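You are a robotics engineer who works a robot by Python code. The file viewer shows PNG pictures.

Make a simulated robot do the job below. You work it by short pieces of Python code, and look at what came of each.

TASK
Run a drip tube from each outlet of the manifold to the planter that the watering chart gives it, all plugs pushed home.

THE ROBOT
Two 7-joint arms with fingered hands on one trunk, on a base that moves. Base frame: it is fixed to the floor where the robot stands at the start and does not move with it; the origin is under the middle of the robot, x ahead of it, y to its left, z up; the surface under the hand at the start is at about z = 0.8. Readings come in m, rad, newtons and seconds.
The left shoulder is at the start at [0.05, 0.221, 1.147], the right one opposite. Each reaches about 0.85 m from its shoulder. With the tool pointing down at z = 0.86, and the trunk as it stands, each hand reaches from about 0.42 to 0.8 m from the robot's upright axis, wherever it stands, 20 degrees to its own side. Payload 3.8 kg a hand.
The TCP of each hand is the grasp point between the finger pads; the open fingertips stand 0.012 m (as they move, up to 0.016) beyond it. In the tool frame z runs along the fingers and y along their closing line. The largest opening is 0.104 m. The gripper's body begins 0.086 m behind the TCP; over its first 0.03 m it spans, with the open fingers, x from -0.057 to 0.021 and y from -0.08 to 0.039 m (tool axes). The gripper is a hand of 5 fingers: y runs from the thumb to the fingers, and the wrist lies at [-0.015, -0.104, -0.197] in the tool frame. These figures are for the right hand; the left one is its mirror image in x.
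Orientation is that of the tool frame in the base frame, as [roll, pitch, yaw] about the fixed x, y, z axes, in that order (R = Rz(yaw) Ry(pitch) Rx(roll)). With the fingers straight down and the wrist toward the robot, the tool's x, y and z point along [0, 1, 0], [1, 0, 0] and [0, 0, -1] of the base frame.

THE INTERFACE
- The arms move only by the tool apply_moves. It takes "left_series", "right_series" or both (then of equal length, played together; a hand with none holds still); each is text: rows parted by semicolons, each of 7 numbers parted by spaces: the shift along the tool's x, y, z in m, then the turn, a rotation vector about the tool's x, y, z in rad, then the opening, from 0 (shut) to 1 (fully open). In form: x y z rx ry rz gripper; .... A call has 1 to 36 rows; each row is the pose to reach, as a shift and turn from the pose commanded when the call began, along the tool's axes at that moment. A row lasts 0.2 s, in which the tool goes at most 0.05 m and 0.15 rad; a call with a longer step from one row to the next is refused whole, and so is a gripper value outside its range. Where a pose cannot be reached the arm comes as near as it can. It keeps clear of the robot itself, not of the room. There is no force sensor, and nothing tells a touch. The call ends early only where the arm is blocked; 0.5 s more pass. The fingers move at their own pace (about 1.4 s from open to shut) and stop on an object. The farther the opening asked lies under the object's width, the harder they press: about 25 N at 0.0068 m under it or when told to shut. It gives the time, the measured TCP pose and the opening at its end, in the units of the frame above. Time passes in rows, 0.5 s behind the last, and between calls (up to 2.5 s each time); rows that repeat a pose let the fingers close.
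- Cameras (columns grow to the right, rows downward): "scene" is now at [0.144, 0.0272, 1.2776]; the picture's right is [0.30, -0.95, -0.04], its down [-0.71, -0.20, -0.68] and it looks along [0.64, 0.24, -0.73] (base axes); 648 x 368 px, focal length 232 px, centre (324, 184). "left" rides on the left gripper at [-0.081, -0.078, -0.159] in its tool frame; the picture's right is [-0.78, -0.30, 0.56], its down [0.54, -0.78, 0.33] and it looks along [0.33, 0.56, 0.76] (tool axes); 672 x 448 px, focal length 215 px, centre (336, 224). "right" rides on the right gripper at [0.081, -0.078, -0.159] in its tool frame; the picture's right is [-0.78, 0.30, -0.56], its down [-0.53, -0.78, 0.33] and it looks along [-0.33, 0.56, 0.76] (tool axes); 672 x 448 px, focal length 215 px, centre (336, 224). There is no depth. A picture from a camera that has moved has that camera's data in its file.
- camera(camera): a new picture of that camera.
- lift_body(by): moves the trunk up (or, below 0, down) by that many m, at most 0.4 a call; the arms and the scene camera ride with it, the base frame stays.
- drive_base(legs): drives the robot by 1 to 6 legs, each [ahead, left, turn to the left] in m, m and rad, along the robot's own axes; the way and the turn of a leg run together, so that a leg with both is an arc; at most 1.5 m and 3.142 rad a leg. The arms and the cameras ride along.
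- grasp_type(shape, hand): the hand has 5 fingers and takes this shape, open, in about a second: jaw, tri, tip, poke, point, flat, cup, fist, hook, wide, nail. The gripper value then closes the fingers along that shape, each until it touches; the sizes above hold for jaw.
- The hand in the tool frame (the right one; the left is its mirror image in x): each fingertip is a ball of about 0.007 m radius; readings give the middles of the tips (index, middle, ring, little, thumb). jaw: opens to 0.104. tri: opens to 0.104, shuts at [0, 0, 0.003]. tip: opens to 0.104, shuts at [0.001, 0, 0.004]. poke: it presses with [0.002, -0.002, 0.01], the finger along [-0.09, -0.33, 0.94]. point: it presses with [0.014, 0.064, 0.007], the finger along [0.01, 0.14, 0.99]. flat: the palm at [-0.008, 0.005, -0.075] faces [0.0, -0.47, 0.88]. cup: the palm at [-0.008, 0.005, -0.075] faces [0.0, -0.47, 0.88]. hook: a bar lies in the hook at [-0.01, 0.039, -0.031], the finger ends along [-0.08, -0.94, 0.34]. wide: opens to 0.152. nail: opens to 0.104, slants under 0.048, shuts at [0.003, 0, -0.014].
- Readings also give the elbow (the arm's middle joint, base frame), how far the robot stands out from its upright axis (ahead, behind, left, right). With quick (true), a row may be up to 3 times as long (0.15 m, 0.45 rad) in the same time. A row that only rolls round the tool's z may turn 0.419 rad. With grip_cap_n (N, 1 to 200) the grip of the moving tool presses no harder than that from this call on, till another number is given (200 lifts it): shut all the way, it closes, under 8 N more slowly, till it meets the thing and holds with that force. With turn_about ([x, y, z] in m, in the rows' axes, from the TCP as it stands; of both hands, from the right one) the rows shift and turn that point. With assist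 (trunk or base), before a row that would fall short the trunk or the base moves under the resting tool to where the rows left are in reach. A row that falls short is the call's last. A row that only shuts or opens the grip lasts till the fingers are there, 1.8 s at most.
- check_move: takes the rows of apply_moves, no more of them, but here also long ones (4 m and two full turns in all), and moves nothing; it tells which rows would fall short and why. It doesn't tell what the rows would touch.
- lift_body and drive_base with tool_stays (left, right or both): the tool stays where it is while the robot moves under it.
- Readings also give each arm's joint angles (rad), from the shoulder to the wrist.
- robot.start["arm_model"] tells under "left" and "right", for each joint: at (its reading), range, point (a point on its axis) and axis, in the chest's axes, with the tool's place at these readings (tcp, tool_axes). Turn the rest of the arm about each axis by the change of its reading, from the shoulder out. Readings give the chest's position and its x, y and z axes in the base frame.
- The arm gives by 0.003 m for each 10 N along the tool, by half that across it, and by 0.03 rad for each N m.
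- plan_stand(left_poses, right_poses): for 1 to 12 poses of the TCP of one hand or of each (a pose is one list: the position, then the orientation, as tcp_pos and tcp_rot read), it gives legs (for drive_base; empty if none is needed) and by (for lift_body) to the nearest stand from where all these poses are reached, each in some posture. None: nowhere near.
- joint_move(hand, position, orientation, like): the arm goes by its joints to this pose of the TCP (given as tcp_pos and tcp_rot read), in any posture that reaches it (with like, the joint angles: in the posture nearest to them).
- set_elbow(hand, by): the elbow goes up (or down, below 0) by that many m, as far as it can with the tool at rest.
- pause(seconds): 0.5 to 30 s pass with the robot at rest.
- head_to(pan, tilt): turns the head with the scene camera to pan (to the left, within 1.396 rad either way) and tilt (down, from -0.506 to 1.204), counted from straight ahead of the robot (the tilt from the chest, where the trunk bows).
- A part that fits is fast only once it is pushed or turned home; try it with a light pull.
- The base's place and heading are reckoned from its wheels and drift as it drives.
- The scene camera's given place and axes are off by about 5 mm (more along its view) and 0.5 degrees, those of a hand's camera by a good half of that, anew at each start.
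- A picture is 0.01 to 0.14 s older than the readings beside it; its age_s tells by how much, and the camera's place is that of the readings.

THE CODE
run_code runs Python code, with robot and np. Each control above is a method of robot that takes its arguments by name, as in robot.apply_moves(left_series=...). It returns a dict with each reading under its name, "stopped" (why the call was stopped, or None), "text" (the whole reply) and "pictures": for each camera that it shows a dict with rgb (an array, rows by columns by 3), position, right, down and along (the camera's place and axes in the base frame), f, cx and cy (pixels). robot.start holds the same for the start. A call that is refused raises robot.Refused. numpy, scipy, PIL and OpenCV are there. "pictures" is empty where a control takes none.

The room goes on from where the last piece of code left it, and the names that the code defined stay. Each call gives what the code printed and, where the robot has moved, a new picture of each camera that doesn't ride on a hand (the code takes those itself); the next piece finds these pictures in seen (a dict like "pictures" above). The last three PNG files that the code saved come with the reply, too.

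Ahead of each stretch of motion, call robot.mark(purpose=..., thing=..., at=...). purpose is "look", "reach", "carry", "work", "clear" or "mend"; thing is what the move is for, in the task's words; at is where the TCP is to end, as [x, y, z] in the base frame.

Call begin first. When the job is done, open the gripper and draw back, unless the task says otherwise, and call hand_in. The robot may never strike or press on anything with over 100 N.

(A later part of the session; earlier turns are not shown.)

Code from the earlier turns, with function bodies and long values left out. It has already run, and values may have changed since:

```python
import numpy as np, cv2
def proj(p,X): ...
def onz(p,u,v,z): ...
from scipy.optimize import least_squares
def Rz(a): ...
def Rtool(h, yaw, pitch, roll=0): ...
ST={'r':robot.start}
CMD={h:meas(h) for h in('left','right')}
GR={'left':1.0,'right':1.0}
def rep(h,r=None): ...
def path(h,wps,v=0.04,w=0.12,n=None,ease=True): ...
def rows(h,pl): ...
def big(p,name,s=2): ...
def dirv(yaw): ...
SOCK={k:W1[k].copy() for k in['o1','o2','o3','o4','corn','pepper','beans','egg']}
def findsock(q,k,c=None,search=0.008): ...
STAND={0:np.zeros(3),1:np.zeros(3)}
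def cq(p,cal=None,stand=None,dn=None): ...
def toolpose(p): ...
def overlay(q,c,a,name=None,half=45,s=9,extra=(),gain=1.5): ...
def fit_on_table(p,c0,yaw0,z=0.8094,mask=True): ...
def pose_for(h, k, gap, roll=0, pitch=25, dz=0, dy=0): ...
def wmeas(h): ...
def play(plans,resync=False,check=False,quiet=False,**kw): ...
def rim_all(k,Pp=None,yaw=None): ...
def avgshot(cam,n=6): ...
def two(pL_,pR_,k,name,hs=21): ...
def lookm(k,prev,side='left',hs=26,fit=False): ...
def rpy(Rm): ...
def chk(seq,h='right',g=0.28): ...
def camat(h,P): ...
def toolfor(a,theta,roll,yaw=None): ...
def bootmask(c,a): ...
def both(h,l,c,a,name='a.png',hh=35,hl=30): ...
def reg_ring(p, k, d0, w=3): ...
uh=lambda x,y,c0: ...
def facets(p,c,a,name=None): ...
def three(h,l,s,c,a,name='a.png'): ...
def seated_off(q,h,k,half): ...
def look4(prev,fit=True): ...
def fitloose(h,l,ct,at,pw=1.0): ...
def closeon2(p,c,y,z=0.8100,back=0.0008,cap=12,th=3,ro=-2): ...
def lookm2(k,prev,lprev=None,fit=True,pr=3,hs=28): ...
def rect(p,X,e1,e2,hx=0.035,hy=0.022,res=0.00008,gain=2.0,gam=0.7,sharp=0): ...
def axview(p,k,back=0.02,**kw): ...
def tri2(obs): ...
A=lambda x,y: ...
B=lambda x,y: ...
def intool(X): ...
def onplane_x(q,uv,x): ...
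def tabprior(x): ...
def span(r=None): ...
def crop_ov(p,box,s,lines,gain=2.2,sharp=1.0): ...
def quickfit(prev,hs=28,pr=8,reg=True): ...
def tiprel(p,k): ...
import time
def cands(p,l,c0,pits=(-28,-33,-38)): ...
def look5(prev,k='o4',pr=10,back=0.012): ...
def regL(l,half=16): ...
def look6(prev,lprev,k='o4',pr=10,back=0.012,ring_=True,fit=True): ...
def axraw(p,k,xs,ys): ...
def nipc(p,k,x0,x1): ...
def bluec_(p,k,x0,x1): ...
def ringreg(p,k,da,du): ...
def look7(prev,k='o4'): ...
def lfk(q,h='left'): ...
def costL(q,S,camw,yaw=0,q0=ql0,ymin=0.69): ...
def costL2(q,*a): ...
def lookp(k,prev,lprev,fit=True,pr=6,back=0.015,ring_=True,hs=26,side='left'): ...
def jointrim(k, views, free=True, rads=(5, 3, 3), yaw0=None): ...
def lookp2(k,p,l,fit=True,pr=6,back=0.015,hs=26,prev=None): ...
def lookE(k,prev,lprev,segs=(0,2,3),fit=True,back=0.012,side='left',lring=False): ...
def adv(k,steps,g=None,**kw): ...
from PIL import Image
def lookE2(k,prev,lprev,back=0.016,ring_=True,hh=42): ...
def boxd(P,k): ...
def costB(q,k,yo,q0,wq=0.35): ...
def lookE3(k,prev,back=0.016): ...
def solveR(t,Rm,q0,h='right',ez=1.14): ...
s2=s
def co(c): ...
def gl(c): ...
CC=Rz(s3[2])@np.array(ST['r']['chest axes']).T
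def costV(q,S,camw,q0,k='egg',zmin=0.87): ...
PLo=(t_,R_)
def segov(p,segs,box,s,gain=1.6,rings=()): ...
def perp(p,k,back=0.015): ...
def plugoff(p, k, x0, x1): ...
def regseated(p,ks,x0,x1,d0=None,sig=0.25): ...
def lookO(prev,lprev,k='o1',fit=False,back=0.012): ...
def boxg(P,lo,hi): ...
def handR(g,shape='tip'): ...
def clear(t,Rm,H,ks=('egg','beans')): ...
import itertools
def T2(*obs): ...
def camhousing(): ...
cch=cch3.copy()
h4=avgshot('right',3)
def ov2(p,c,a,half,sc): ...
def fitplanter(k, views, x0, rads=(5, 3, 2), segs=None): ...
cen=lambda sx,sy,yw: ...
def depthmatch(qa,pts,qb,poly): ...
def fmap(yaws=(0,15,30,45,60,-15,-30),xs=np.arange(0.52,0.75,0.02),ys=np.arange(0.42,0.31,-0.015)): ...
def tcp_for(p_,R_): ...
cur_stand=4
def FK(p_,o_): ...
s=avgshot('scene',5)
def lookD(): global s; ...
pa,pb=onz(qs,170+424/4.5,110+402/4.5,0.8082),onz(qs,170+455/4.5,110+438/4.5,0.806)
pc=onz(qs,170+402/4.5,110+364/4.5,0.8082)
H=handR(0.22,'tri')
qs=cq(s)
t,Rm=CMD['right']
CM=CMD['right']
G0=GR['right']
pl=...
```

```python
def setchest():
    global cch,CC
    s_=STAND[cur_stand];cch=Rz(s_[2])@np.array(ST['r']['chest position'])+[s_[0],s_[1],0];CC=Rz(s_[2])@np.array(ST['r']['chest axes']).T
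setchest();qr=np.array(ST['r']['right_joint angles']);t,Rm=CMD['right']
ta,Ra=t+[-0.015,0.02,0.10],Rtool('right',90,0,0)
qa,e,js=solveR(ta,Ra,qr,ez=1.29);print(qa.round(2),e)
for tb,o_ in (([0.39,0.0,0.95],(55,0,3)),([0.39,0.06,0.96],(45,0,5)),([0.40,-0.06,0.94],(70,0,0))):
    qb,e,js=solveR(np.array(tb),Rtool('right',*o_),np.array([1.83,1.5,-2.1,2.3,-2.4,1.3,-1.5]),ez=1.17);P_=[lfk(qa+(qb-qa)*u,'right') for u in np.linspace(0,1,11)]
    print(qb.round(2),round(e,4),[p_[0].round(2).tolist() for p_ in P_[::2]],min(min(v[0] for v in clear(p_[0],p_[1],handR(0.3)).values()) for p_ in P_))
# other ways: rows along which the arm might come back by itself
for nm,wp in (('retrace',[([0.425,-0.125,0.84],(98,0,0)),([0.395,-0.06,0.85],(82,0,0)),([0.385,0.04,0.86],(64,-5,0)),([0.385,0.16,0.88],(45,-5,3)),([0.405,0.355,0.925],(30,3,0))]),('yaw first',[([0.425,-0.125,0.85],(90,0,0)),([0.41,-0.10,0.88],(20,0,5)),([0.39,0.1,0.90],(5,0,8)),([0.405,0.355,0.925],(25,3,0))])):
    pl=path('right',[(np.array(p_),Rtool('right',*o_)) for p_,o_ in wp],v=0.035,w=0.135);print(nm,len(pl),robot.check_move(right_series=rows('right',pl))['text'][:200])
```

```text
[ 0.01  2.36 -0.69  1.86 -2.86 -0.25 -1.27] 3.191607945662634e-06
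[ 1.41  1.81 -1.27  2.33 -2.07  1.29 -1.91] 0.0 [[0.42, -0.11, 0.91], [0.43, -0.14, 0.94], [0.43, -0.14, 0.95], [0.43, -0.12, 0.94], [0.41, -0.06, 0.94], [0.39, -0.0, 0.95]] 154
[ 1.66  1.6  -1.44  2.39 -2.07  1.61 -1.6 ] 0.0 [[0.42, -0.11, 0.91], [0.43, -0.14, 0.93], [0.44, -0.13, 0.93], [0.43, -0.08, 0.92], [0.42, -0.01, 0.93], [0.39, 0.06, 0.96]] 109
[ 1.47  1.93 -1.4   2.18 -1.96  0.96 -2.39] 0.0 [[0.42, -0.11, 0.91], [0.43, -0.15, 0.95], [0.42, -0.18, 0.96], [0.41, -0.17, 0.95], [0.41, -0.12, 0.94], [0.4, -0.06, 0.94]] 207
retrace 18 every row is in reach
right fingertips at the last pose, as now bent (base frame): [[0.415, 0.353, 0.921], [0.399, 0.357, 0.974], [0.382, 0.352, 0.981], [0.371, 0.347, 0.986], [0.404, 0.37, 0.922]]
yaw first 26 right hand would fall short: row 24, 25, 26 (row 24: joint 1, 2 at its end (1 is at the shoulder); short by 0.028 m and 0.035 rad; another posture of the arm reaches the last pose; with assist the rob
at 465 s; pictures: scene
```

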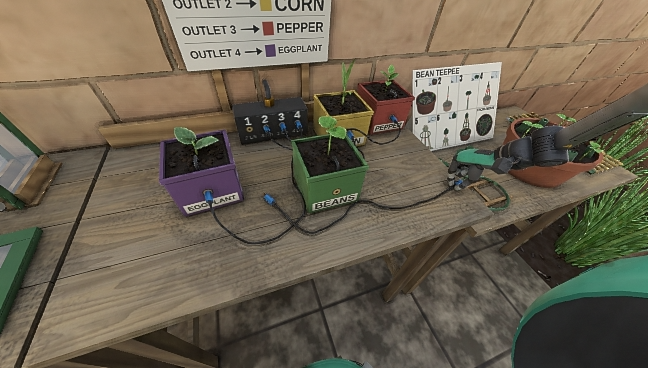

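```python
t,Rm=CMD['right']
pl=[(t,Rm,0.18),(t+[0,0,0.005],Rm,0.26)];CM=CMD['right'];G0=GR['right'];CMD['right']=pl[-1][:2];GR['right']=0.26
wp=[([0.425,-0.125,0.84],(98,0,0),0.26),([0.395,-0.06,0.85],(82,0,0),0.3),([0.385,0.04,0.86],(64,-5,0),0.35),([0.385,0.16,0.88],(45,-5,3),0.45),([0.405,0.355,0.925],(30,3,0),0.8)]
pl+=path('right',[(np.array(p_),Rtool('right',*o_),g_) for p_,o_,g_ in wp],v=0.035,w=0.135);CMD['right']=CM;GR['right']=G0
print([min(v[0] for v in clear(p_,R_,handR(g_)).values()) for p_,R_,g_ in pl])
play({'right':pl},check=True)
k5=avgshot('right',2);k5=avgshot('right',3);k5['dn']=np.zeros(6);big(k5,'a.png');lookD()
```

```text
[227, 229, 230, 222, 197, 171, 147, 118, 89, 63, 41, 27, 24, 24, 25, 24, 21, 23, 28]
right 19 rows; err mm [-0.4 -2.   0.7] deg [-0.02  0.34 -0.28]
right t 470.9 stopped None pos [0.4074 0.359  0.9257] gap 0.0832 elbow [0.3275, 0.112, 1.1764] q [1.861, 0.398, -1.751, 2.058, -1.836, 1.96, -0.471]
   tips [[-0.0006, 0.0484, 0.0041], [-0.0077, -0.003, -0.0488], [-0.0247, -0.0072, -0.056], [-0.0369, -0.0083, -0.0612], [0.0002, -0.0498, 0.0023]] chest [0.0107, 0.4216, 1.147] base [-0.0028, 0.4208, -0.008]
[[0.434, -0.152]]
at 471 s; pictures: scene, a.png, b.png
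```

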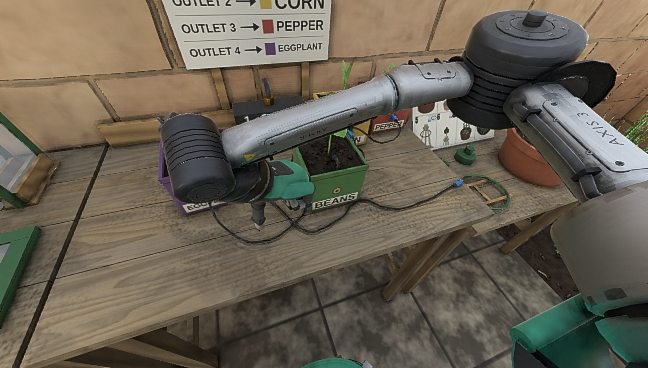

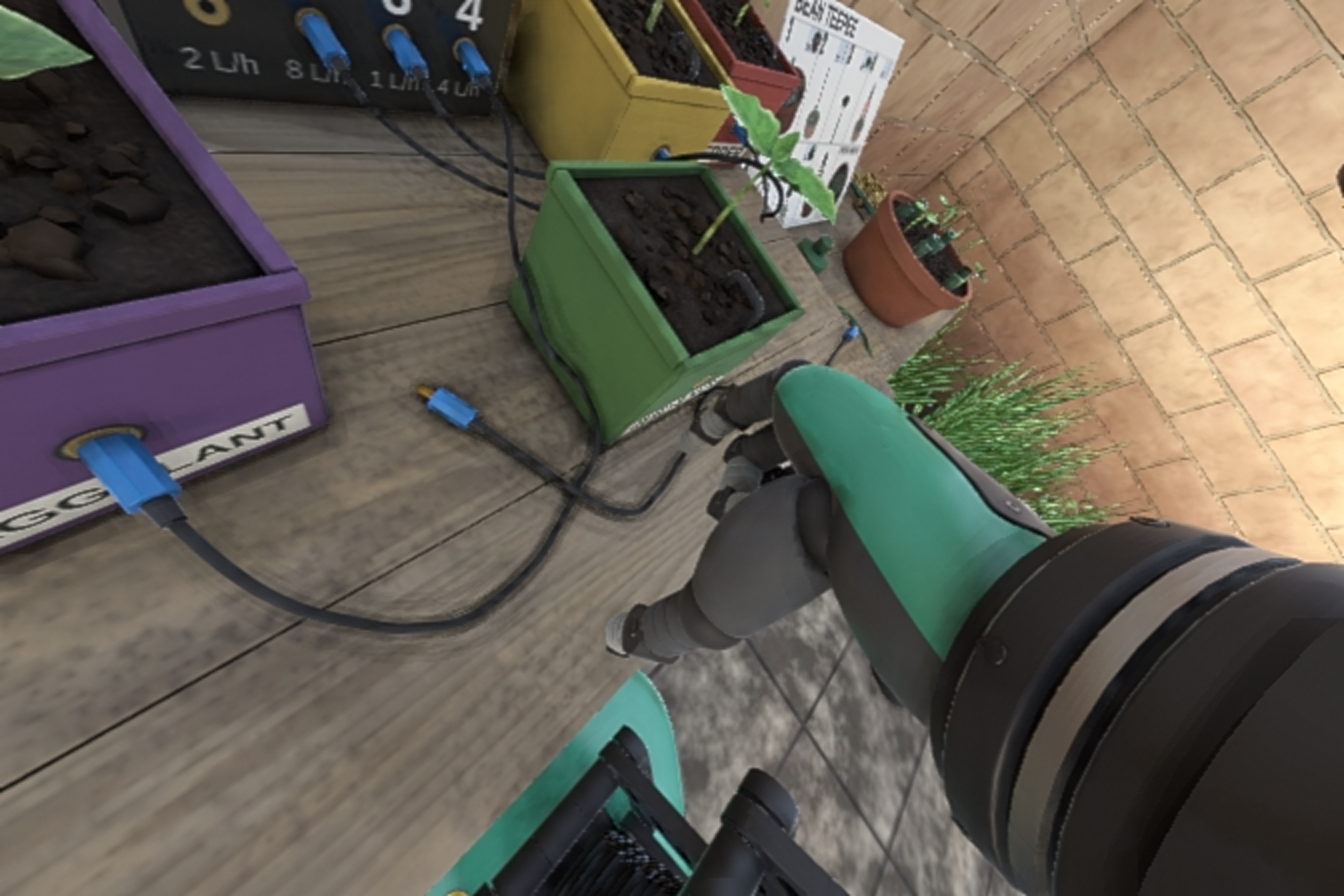

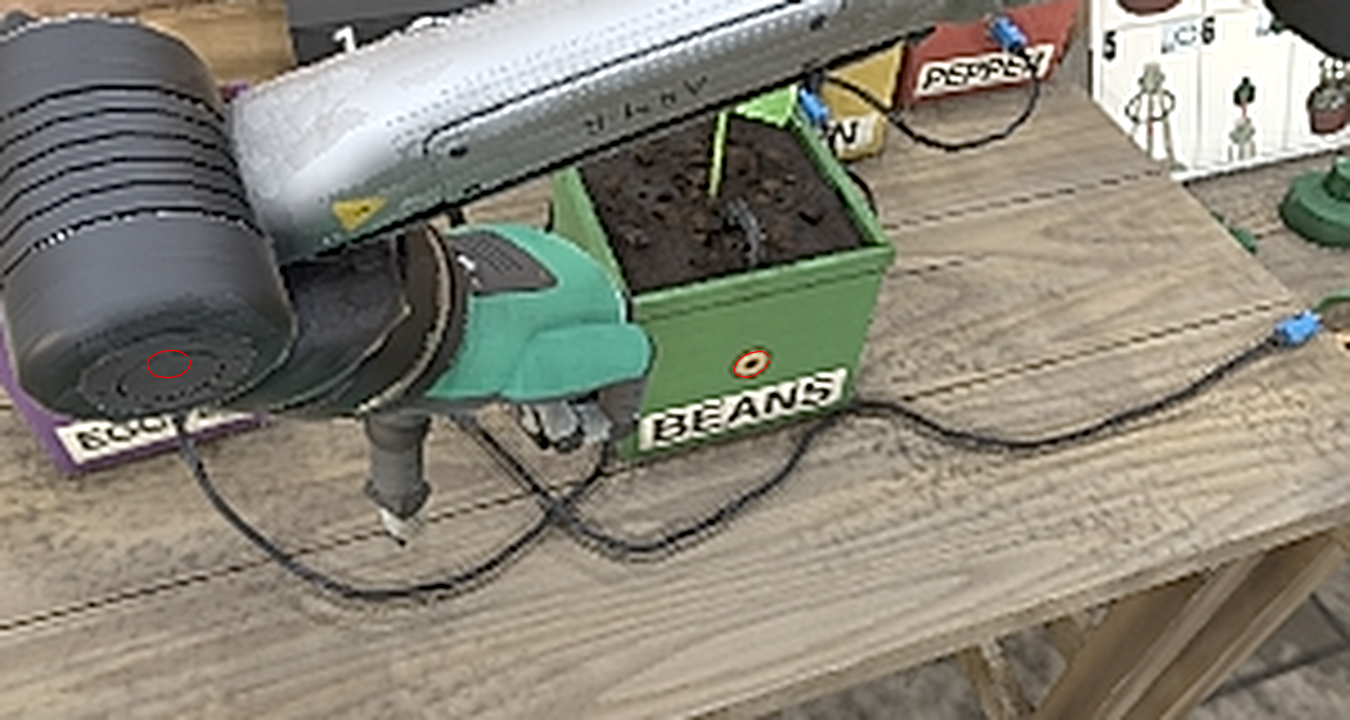

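```python
k5['dn']=np.zeros(6);qk=cq(k5)
cD2,yD2,_=fit_on_table(k5,onz(qk,452/2,408/2,0.8082),30,z=0.8082);print(cD2,yD2)
o2t=depthmatch(cq(h4),[(u/2,v/2) for u,v in [(5,340),(70,332),(150,310),(230,273),(300,225)]],qk,[(u/2,v/2) for u,v in [(345,75),(380,120),(440,160),(500,192),(540,207)]]);print(o2t)
O2T=np.array([[0.745,0.3265,0.855],[0.73,0.325,0.852]]+[x_[0] for x_ in o2t[:4]])
def segd(P,T):
    d=np.full(len(P),9.)
    for a_,b_ in zip(T[:-1],T[1:]):
        u=np.clip((P-a_)@(b_-a_)/((b_-a_)@(b_-a_)),0,1);d=np.minimum(d,np.linalg.norm(P-(a_+u[:,None]*(b_-a_)),axis=1))
    return d-0.0023
def clear2(t,Rm,H):
    o={k:v[0] for k,v in clear(t,Rm,H).items()};P=t+H[:,:3]@Rm.T;o['o2t']=round(float((segd(P,O2T)-H[:,3]).min()*1000));return o
Hf=handR(0.06)
for p_,hd in (([0.56,0.355],10),([0.60,0.35],0),([0.64,0.35],5),([0.68,0.355],10),([0.705,0.36],15),([0.72,0.37],25),([0.73,0.385],40),([0.74,0.405],55),([0.745,0.425],65)):
    best=[]
    for yw,pt,ro in itertools.product(range(hd-30,hd+31,10),range(-20,31,5),(-6,0,6,12)):
        R_=Rtool('right',yw,pt,ro);o=clear2(tcp_for([p_[0],p_[1],0.8086+abs(ro)*0.00015],R_),R_,Hf);best.append((min(o.values())-abs(ro)*0.1,yw,pt,ro,o))
    best.sort(key=lambda x:-x[0]);print(p_,'len %.3f'%np.hypot(p_[0]-0.457,p_[1]-0.295),best[0],[b[1:4] for b in best[1:4]])
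```

```text
[0.53220665 0.36789367 0.8082    ] 27.146075149198776
[([0.726, 0.314, 0.838], np.float64(0.1)), ([0.705, 0.31, 0.846], np.float64(0.1)), ([0.684, 0.294, 0.846], np.float64(0.1)), ([0.662, 0.265, 0.842], np.float64(0.0)), ([0.633, 0.241, 0.861], np.float64(8.6))]
[0.56, 0.355] len 0.119 (21.4, 10, 30, -6, {'egg': 24, 'beans': 22, 'man': 209, 'o2': 154, 'wall': 291, 'o2t': 112}) [(10, 25, -6), (0, 30, 0), (10, 20, 0)]
[0.6, 0.35] len 0.153 (11.4, -10, -15, 6, {'egg': 12, 'beans': 12, 'man': 53, 'o2': 85, 'wall': 97, 'o2t': 48}) [(-10, -20, 6), (-10, -20, 12), (-10, -10, 6)]
[0.64, 0.35] len 0.191 (25.8, -25, -10, 12, {'egg': 32, 'beans': 27, 'man': 61, 'o2': 53, 'wall': 69, 'o2t': 28}) [(-25, -5, 12), (-25, -15, 12), (-15, 0, 12)]
[0.68, 0.355] len 0.231 (10.8, -20, 10, 12, {'egg': 12, 'beans': 42, 'man': 82, 'o2': 43, 'wall': 89, 'o2t': 13}) [(-20, 5, 12), (-20, 0, 6), (40, 25, -6)]
[0.705, 0.36] len 0.256 (0.7999999999999998, -15, 15, 12, {'egg': 5, 'beans': 51, 'man': 64, 'o2': 19, 'wall': 83, 'o2t': 2}) [(-15, -5, 0), (25, 30, 0), (45, -5, 0)]
[0.72, 0.37] len 0.273 (3.0, 45, 5, 0, {'egg': 6, 'beans': 75, 'man': 17, 'o2': 3, 'wall': 99, 'o2t': 10}) [(55, 10, -6), (55, 5, -6), (45, 10, 0)]
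[0.73, 0.385] len 0.287 (5.4, 50, 25, -6, {'egg': 8, 'beans': 53, 'man': 20, 'o2': 6, 'wall': 102, 'o2t': 7}) [(40, 15, 6), (50, 15, 0), (20, -5, 6)]
[0.74, 0.405] len 0.304 (4.4, 45, 30, 6, {'egg': 9, 'beans': 62, 'man': 9, 'o2': 5, 'wall': 91, 'o2t': 6}) [(35, 25, 12), (35, 30, 12), (45, 25, 6)]
[0.745, 0.425] len 0.316 (2.4, 65, -15, 6, {'egg': 6, 'beans': 163, 'man': 3, 'o2': 52, 'wall': 54, 'o2t': 61}) [(65, -10, 6), (95, 5, -6), (55, -20, 6)]
at 471 s; pictures: none, as the robot has not moved
```

```python
r=robot.grasp_type(shape='tri',hand='right');ST['r']=r;GR['right']=1.0
t,Rm=CMD['right'];play({'right':path('right',[(np.array([0.405,0.37,0.915]),Rtool('right',28,3,0),0.35)],n=3)},check=True,quiet=True)
r=robot.drive_base(legs=[[0.113,0.0,0.008]]);ST['r']=r;print(r['stopped'],r['robot x, y, heading'])
cur_stand=5;STAND[5]=STAND[4].copy();time.sleep(2)
s=avgshot('scene',6);s['dn']=s2['dn'].copy();big(s,'a.png')
l=avgshot('left',6);l['dn']=np.zeros(6);k6=avgshot('right',2);k6=avgshot('right',4);k6['dn']=np.zeros(6);big(k6,'b.png');big(l,'c.png')
for p_ in (s,l,k6):
    for k_ in ('o1','beans'):
        o=findsock(cq(p_),k_);print(p_['cam'],k_,None if o is None else ((o[0]-proj(cq(p_),SOCK[k_])).round(2),round(o[1],2)))
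```

```text
right 3 rows; err mm [0.9 0.7 0.4] deg [ 0.12  0.22 -0.05]
None [0.11, 0.4201, 0.0]
scene o1 (array([2.94, 2.29]), 0.42)
scene beans (array([-0.41, -0.3 ]), 0.9)
left o1 (array([ 1.  , -1.44]), 0.78)
left beans None
right o1 (array([-1.69, -1.75]), 0.97)
right beans None
at 475 s; pictures: scene, a.png, b.png, c.png
```

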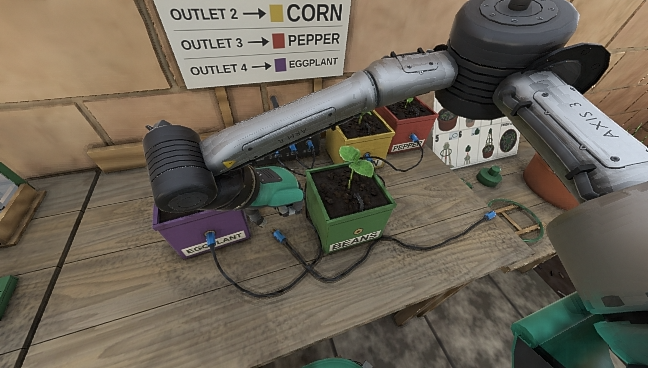

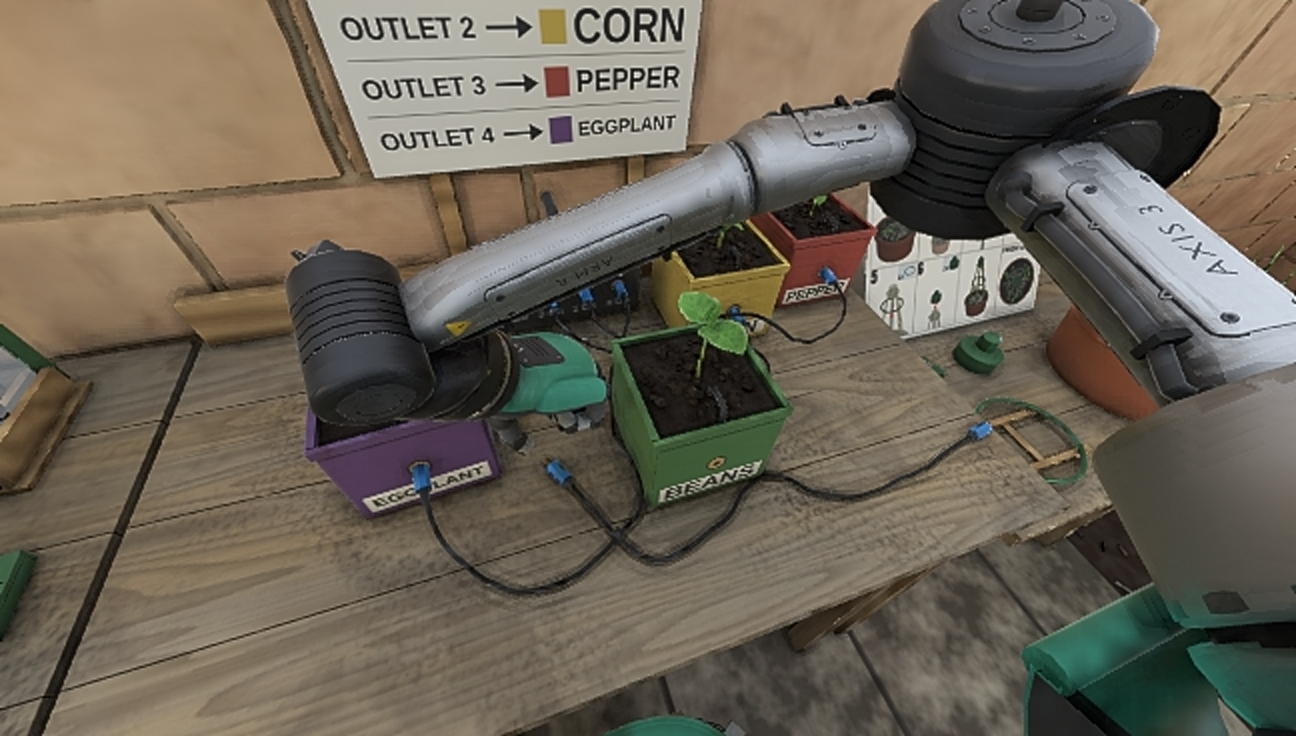

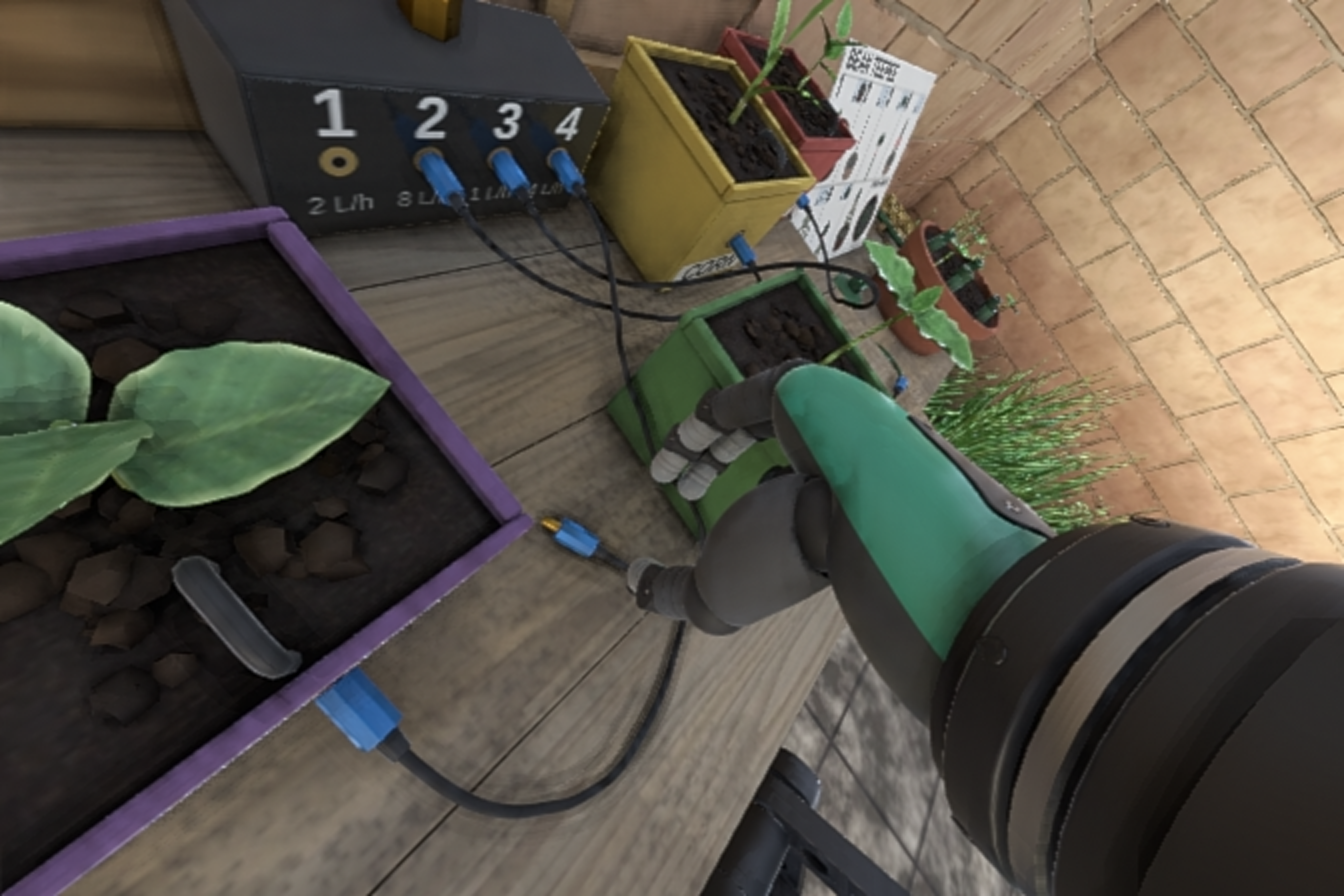

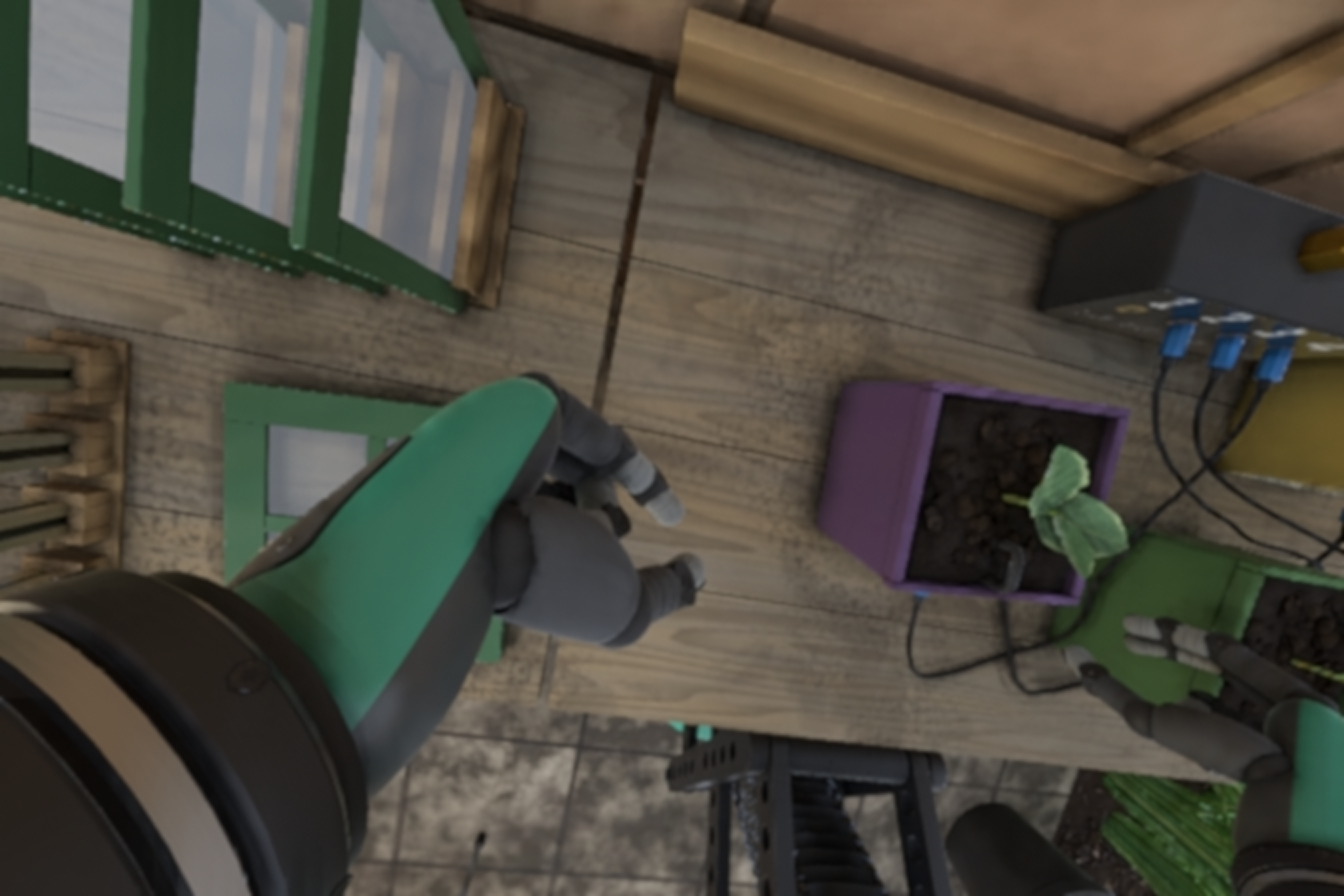

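```python
import inspect
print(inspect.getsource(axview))
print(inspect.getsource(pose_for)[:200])
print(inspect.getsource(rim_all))
s5=avgshot('scene',6); big(s5,'a.png',2)
k6b=avgshot('right',6); big(k6b,'b.png',2)
l5=avgshot('left',6); big(l5,'c.png',2)
print(STAND, cur_stand)
print(s2['dn'], k6.get('dn'), l.get('dn'))
rep('right');rep('left')
```

```text
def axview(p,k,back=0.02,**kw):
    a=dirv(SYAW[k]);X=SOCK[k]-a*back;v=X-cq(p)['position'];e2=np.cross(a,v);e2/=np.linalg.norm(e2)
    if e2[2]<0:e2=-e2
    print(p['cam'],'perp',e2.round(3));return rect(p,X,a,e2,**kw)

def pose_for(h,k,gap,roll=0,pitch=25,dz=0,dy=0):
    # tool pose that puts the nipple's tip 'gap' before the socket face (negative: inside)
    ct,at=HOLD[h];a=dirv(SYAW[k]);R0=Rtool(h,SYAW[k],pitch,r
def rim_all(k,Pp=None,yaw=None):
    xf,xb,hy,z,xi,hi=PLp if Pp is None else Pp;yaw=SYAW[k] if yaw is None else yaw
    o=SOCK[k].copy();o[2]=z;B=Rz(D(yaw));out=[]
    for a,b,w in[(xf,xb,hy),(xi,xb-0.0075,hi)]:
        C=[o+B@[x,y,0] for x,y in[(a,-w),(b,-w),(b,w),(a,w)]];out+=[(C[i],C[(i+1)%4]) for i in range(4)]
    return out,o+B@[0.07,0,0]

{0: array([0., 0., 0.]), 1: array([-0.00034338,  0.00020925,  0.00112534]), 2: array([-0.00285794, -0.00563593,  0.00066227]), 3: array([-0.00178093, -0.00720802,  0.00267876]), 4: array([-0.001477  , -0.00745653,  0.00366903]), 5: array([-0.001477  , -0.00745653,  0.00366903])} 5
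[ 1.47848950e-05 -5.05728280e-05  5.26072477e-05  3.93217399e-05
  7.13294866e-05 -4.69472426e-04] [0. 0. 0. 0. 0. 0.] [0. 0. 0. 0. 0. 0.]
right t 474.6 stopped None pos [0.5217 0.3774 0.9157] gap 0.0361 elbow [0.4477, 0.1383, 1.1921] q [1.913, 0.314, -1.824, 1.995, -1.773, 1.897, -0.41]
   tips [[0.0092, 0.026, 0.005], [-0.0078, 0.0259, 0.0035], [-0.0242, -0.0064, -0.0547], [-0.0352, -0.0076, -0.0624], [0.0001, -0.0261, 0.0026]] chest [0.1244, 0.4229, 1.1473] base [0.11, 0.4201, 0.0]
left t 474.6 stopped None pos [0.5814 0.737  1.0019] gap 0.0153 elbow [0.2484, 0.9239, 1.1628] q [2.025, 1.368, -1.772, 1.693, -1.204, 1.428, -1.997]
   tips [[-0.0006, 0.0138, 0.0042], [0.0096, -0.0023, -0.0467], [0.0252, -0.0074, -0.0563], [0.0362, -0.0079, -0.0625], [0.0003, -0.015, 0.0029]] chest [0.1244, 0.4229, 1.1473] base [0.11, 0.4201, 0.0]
at 475 s; pictures: a.png, b.png, c.png
```

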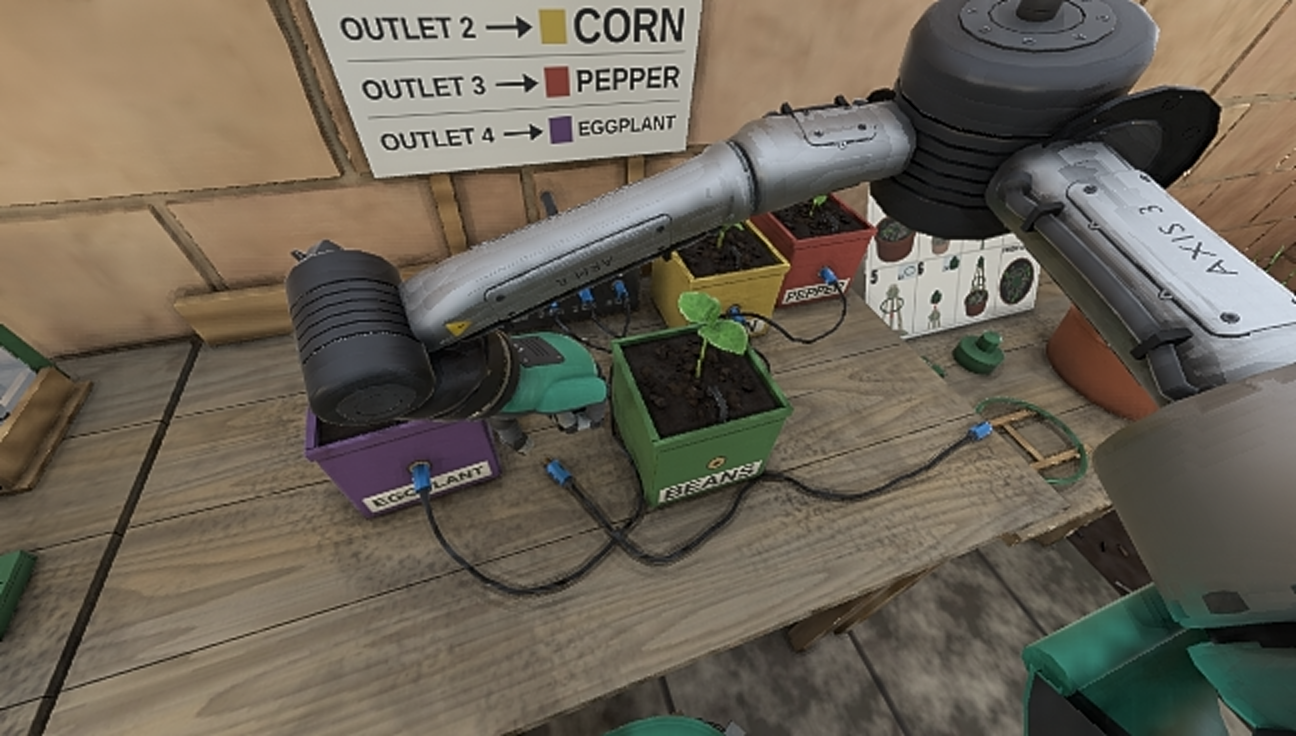

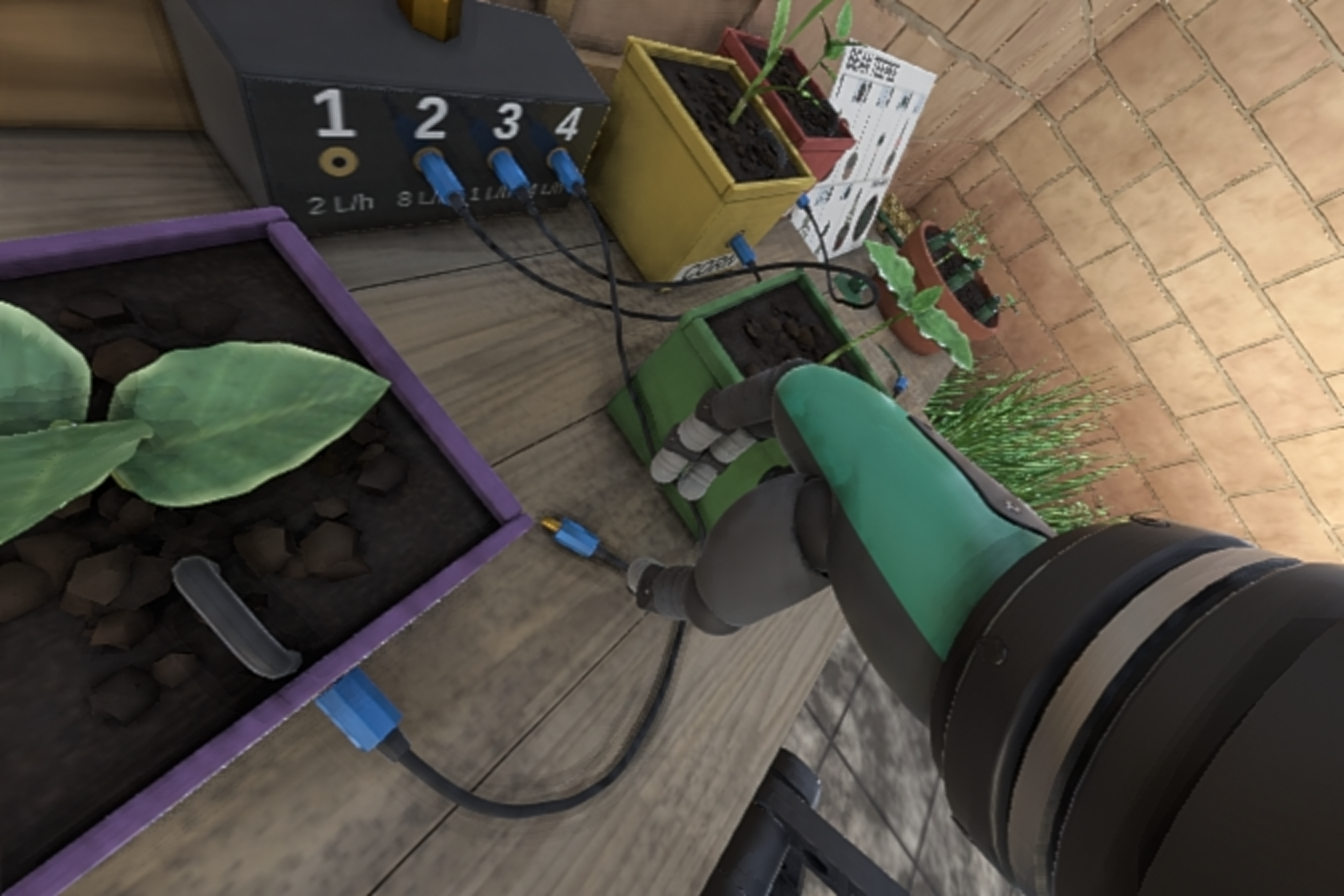

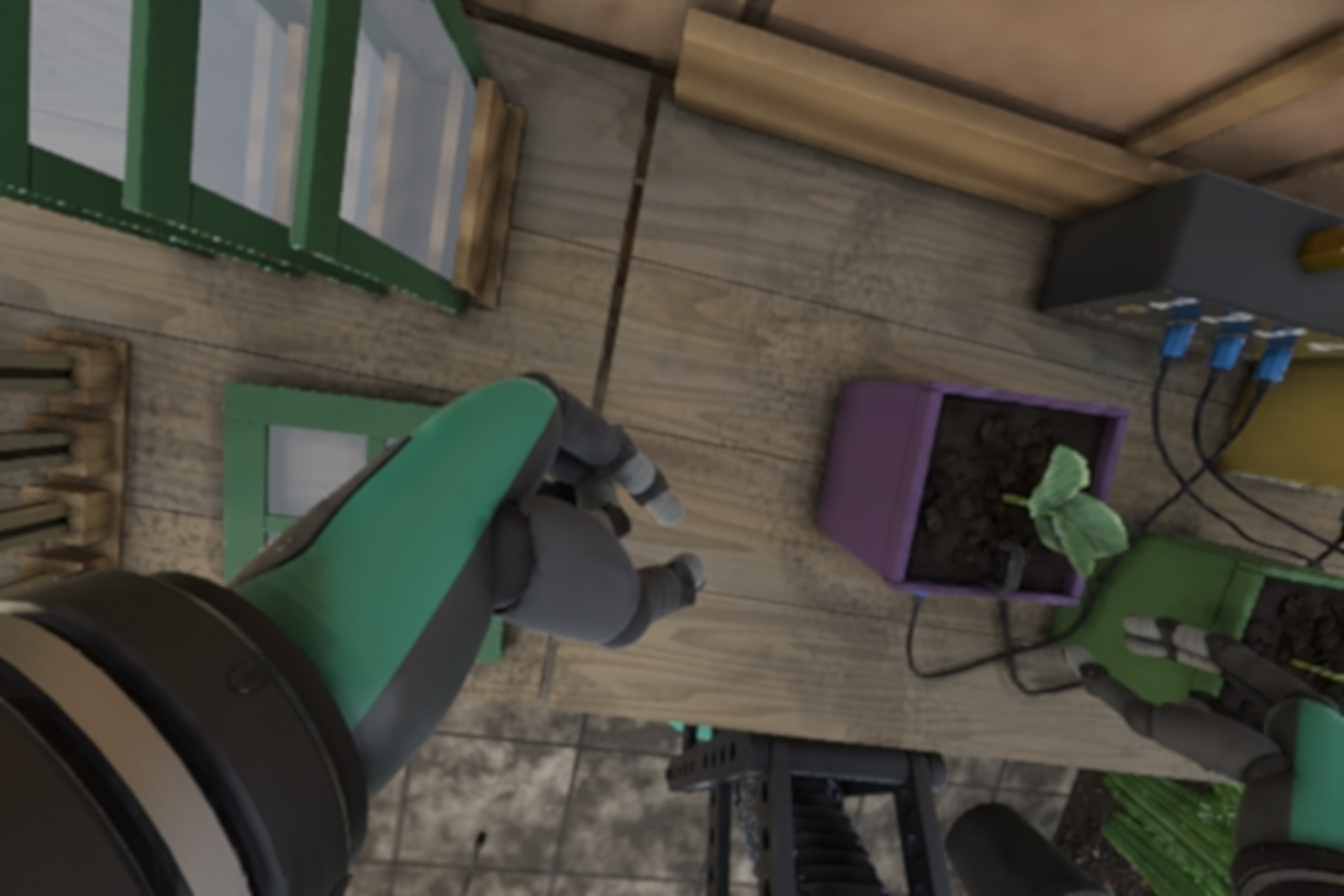

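```python
s5['dn']=s2['dn'].copy();k6b['dn']=np.zeros(6);l5['dn']=np.zeros(6)
obs=[]
for p_,k_ in ((s5,'beans'),(k6b,'o1'),(l5,'o1')):
    o=findsock(cq(p_),k_,search=0.01)
    if o is None: print(p_['cam'],k_,'none');continue
    print(p_['cam'],k_,o[0].round(2),round(o[1],2),(o[0]-proj(cq(p_),SOCK[k_])).round(2),((o[3]-SOCK[k_])*1000).round(1))
    obs.append((p_,k_,o[0],o[1]))
for k_ in ('o2','o3','o4'):
    print(k_,plugoff(k6b,k_,-24,-17),plugoff(l5,k_,-24,-17),perp(k6b,k_).round(2),perp(l5,k_).round(2))
Image.fromarray(segov(k6b,[(SOCK[k_],SOCK[k_]-dirv(0)*0.026) for k_ in('o2','o3','o4')]+rim_all('beans')[0]+rim_all('corn')[0],(120,20,460,240),4,rings=('o1','o2','o3','o4'))).save('a.png')
Image.fromarray(segov(s5,rim_all('beans')[0]+rim_all('corn')[0]+rim_all('pepper')[0]+[(SOCK[k_],SOCK[k_]-dirv(0)*0.026) for k_ in('o2','o3','o4')],(250,80,460,270),6,rings=('beans',))).save('b.png')
```

```text
scene beans [358.26 231.6 ] 0.9 [-0.41 -0.3 ] [0.  1.3 1.8]
right o1 [169.58  80.99] 0.97 [-1.69 -1.75] [0.  1.5 2.2]
left o1 [565.69 154.64] 0.78 [ 1.   -1.44] [0.  6.  5.8]
o2 (np.float64(0.8999999999999568), np.float64(16.79999999999994)) (np.float64(1.0999999999999561), np.float64(14.799999999999946)) [-0.   -0.83  0.56] [-0.   -0.59  0.8 ]
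o3 (np.float64(0.8499999999999588), np.float64(17.29999999999994)) (np.float64(1.399999999999956), np.float64(14.799999999999947)) [-0.   -0.74  0.67] [-0.   -0.55  0.83]
o4 (np.float64(-0.900000000000035), np.float64(17.599999999999937)) (np.float64(1.099999999999957), np.float64(15.799999999999944)) [-0.   -0.66  0.75] [-0.   -0.52  0.86]
at 475 s; pictures: a.png, b.png
```

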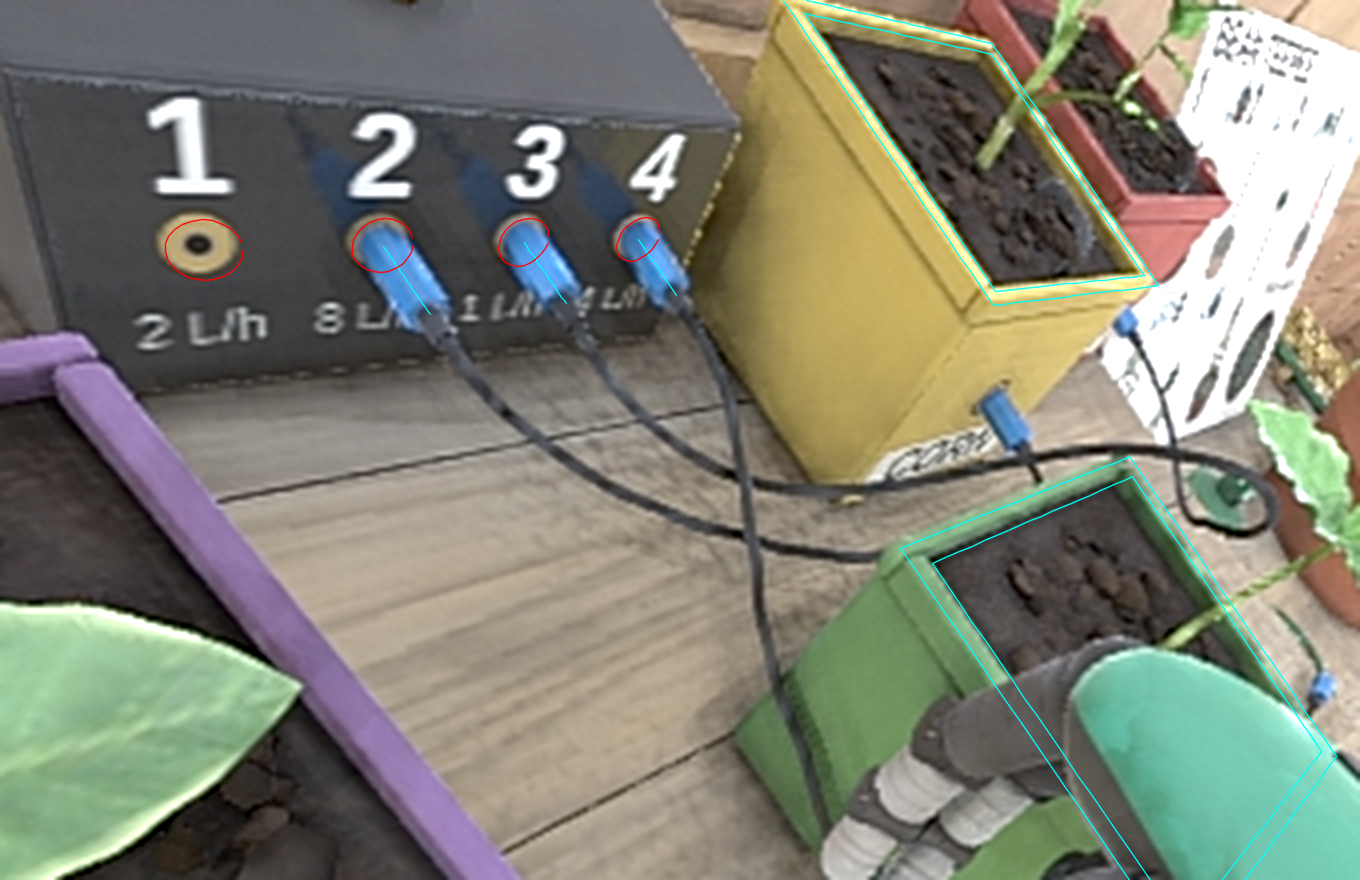

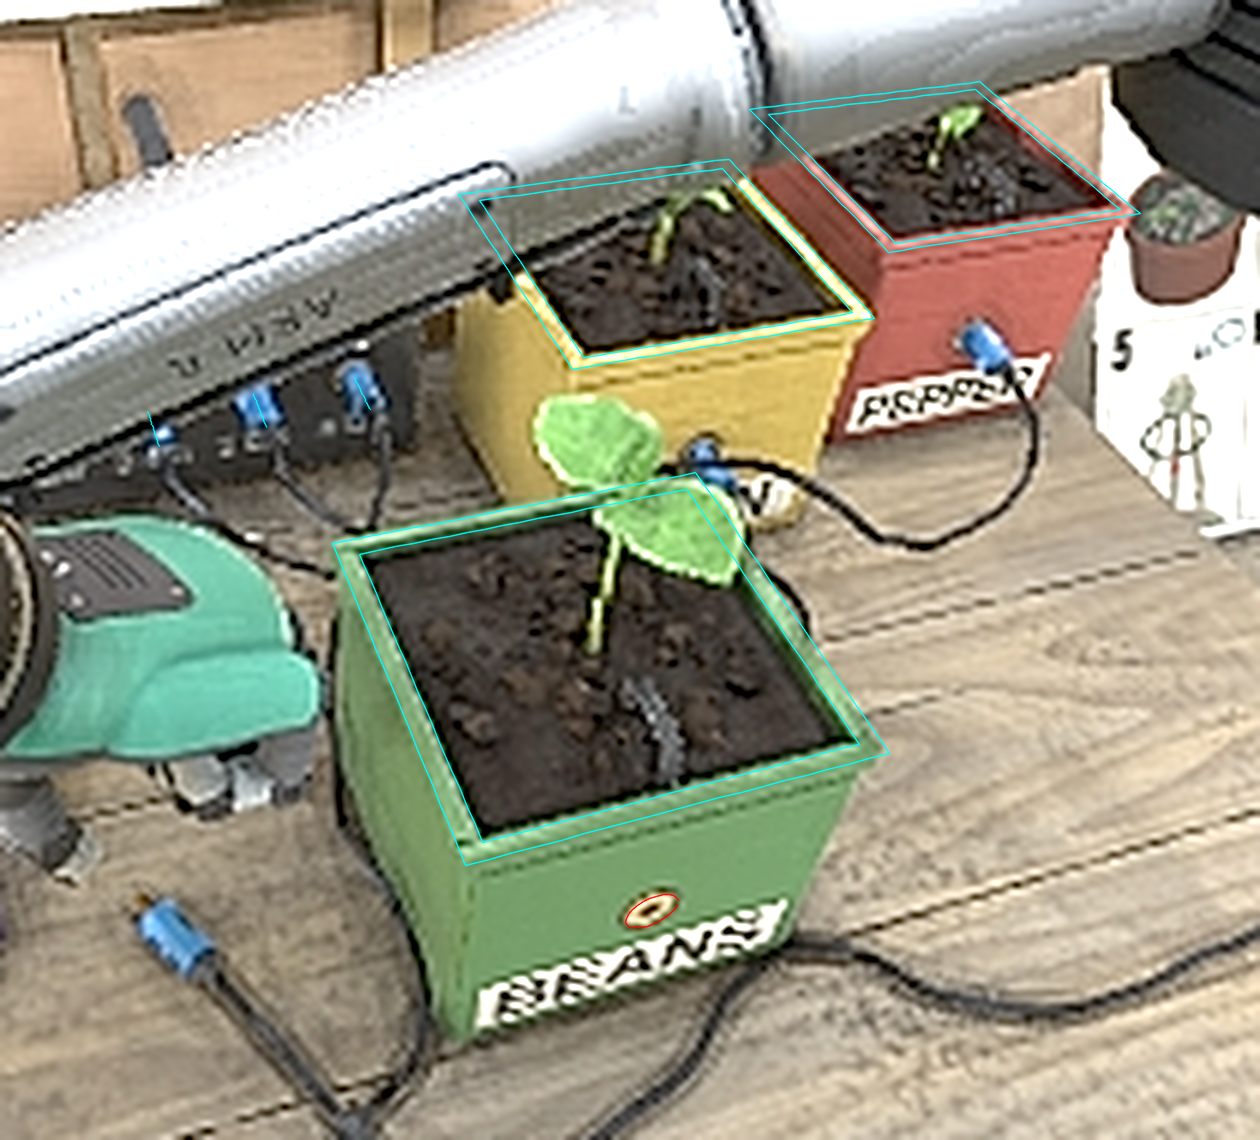

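```python
S0=STAND[4].copy()
def f(x):
    st={**STAND,5:x[:3]};r=[]
    for i,(p_,k_,u,sc) in enumerate(obs):
        dn=p_['dn'].copy()
        if p_['cam']=='right':dn=dn+x[3:9]
        if p_['cam']=='left':dn=dn+x[9:15]
        r+=list((proj(cq(p_,stand=st,dn=dn),SOCK[k_])-u)/(0.25 if p_['cam']!='left' else 0.7))
    return np.r_[r,(x[:3]-S0)/[0.003,0.003,0.002],x[3:9]/np.array([.0006]*3+[.002]*3),x[9:15]/np.array([.0006]*3+[.002]*3)]
so=least_squares(f,np.r_[S0,np.zeros(12)],x_scale=0.001);print((so.x*1000).round(2),so.fun[:6].round(2))
STAND[5]=so.x[:3].copy();k6b['dn']=so.x[3:9].copy();l5['dn']=so.x[9:15].copy();setchest()
c_,y_,cost=fit_on_table(k6b,cD2,yD2,z=0.8082);print('right',c_.round(4),round(y_,1),round(cost,1))
c2_,y2_,cost=fit_on_table(s5,cD2,yD2,z=0.8082,mask=False);print('scene',c2_.round(4),round(y2_,1),round(cost,1))
A=overlay(cq(k6b),c_,dirv(y_),half=25,s=12,gain=1.6);B=overlay(cq(s5),c_,dirv(y_),half=15,s=20,gain=1.6)
Image.fromarray(np.vstack([cv2.resize(A,(1200,600)),cv2.resize(B,(1200,600))])).save('a.png')
for h in('left','right'):CMD[h]=wmeas(h);print(h,CMD[h][0].round(4))
print(toolpose(k6b)[0].round(4),GR)
print(PLo)
```

```text
[-2.56 -8.15  4.09  0.13  0.22  0.25 -1.02  0.85 -0.22 -0.11  0.11  0.15
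 -0.61 -1.06  0.3 ] [-0.21 -0.5   0.1   0.17 -0.35  0.34]
right [0.5296 0.3669 0.8082] 27.2 17.4
scene [0.5319 0.3689 0.8082] 26.2 131.8
left [0.5758 0.7312 1.0019]
right [0.5176 0.3714 0.9157]
[0.5177 0.3727 0.9161] {'left': 0.15, 'right': 0.35}
(array([0.64158799, 0.62039728, 0.87829424]), array([[-0.6932507 ,  0.4952461 , -0.52350033],
       [ 0.68252669,  0.21779863, -0.69767107],
       [-0.23149936, -0.84094986, -0.48899714]]))
at 475 s; pictures: a.png
```

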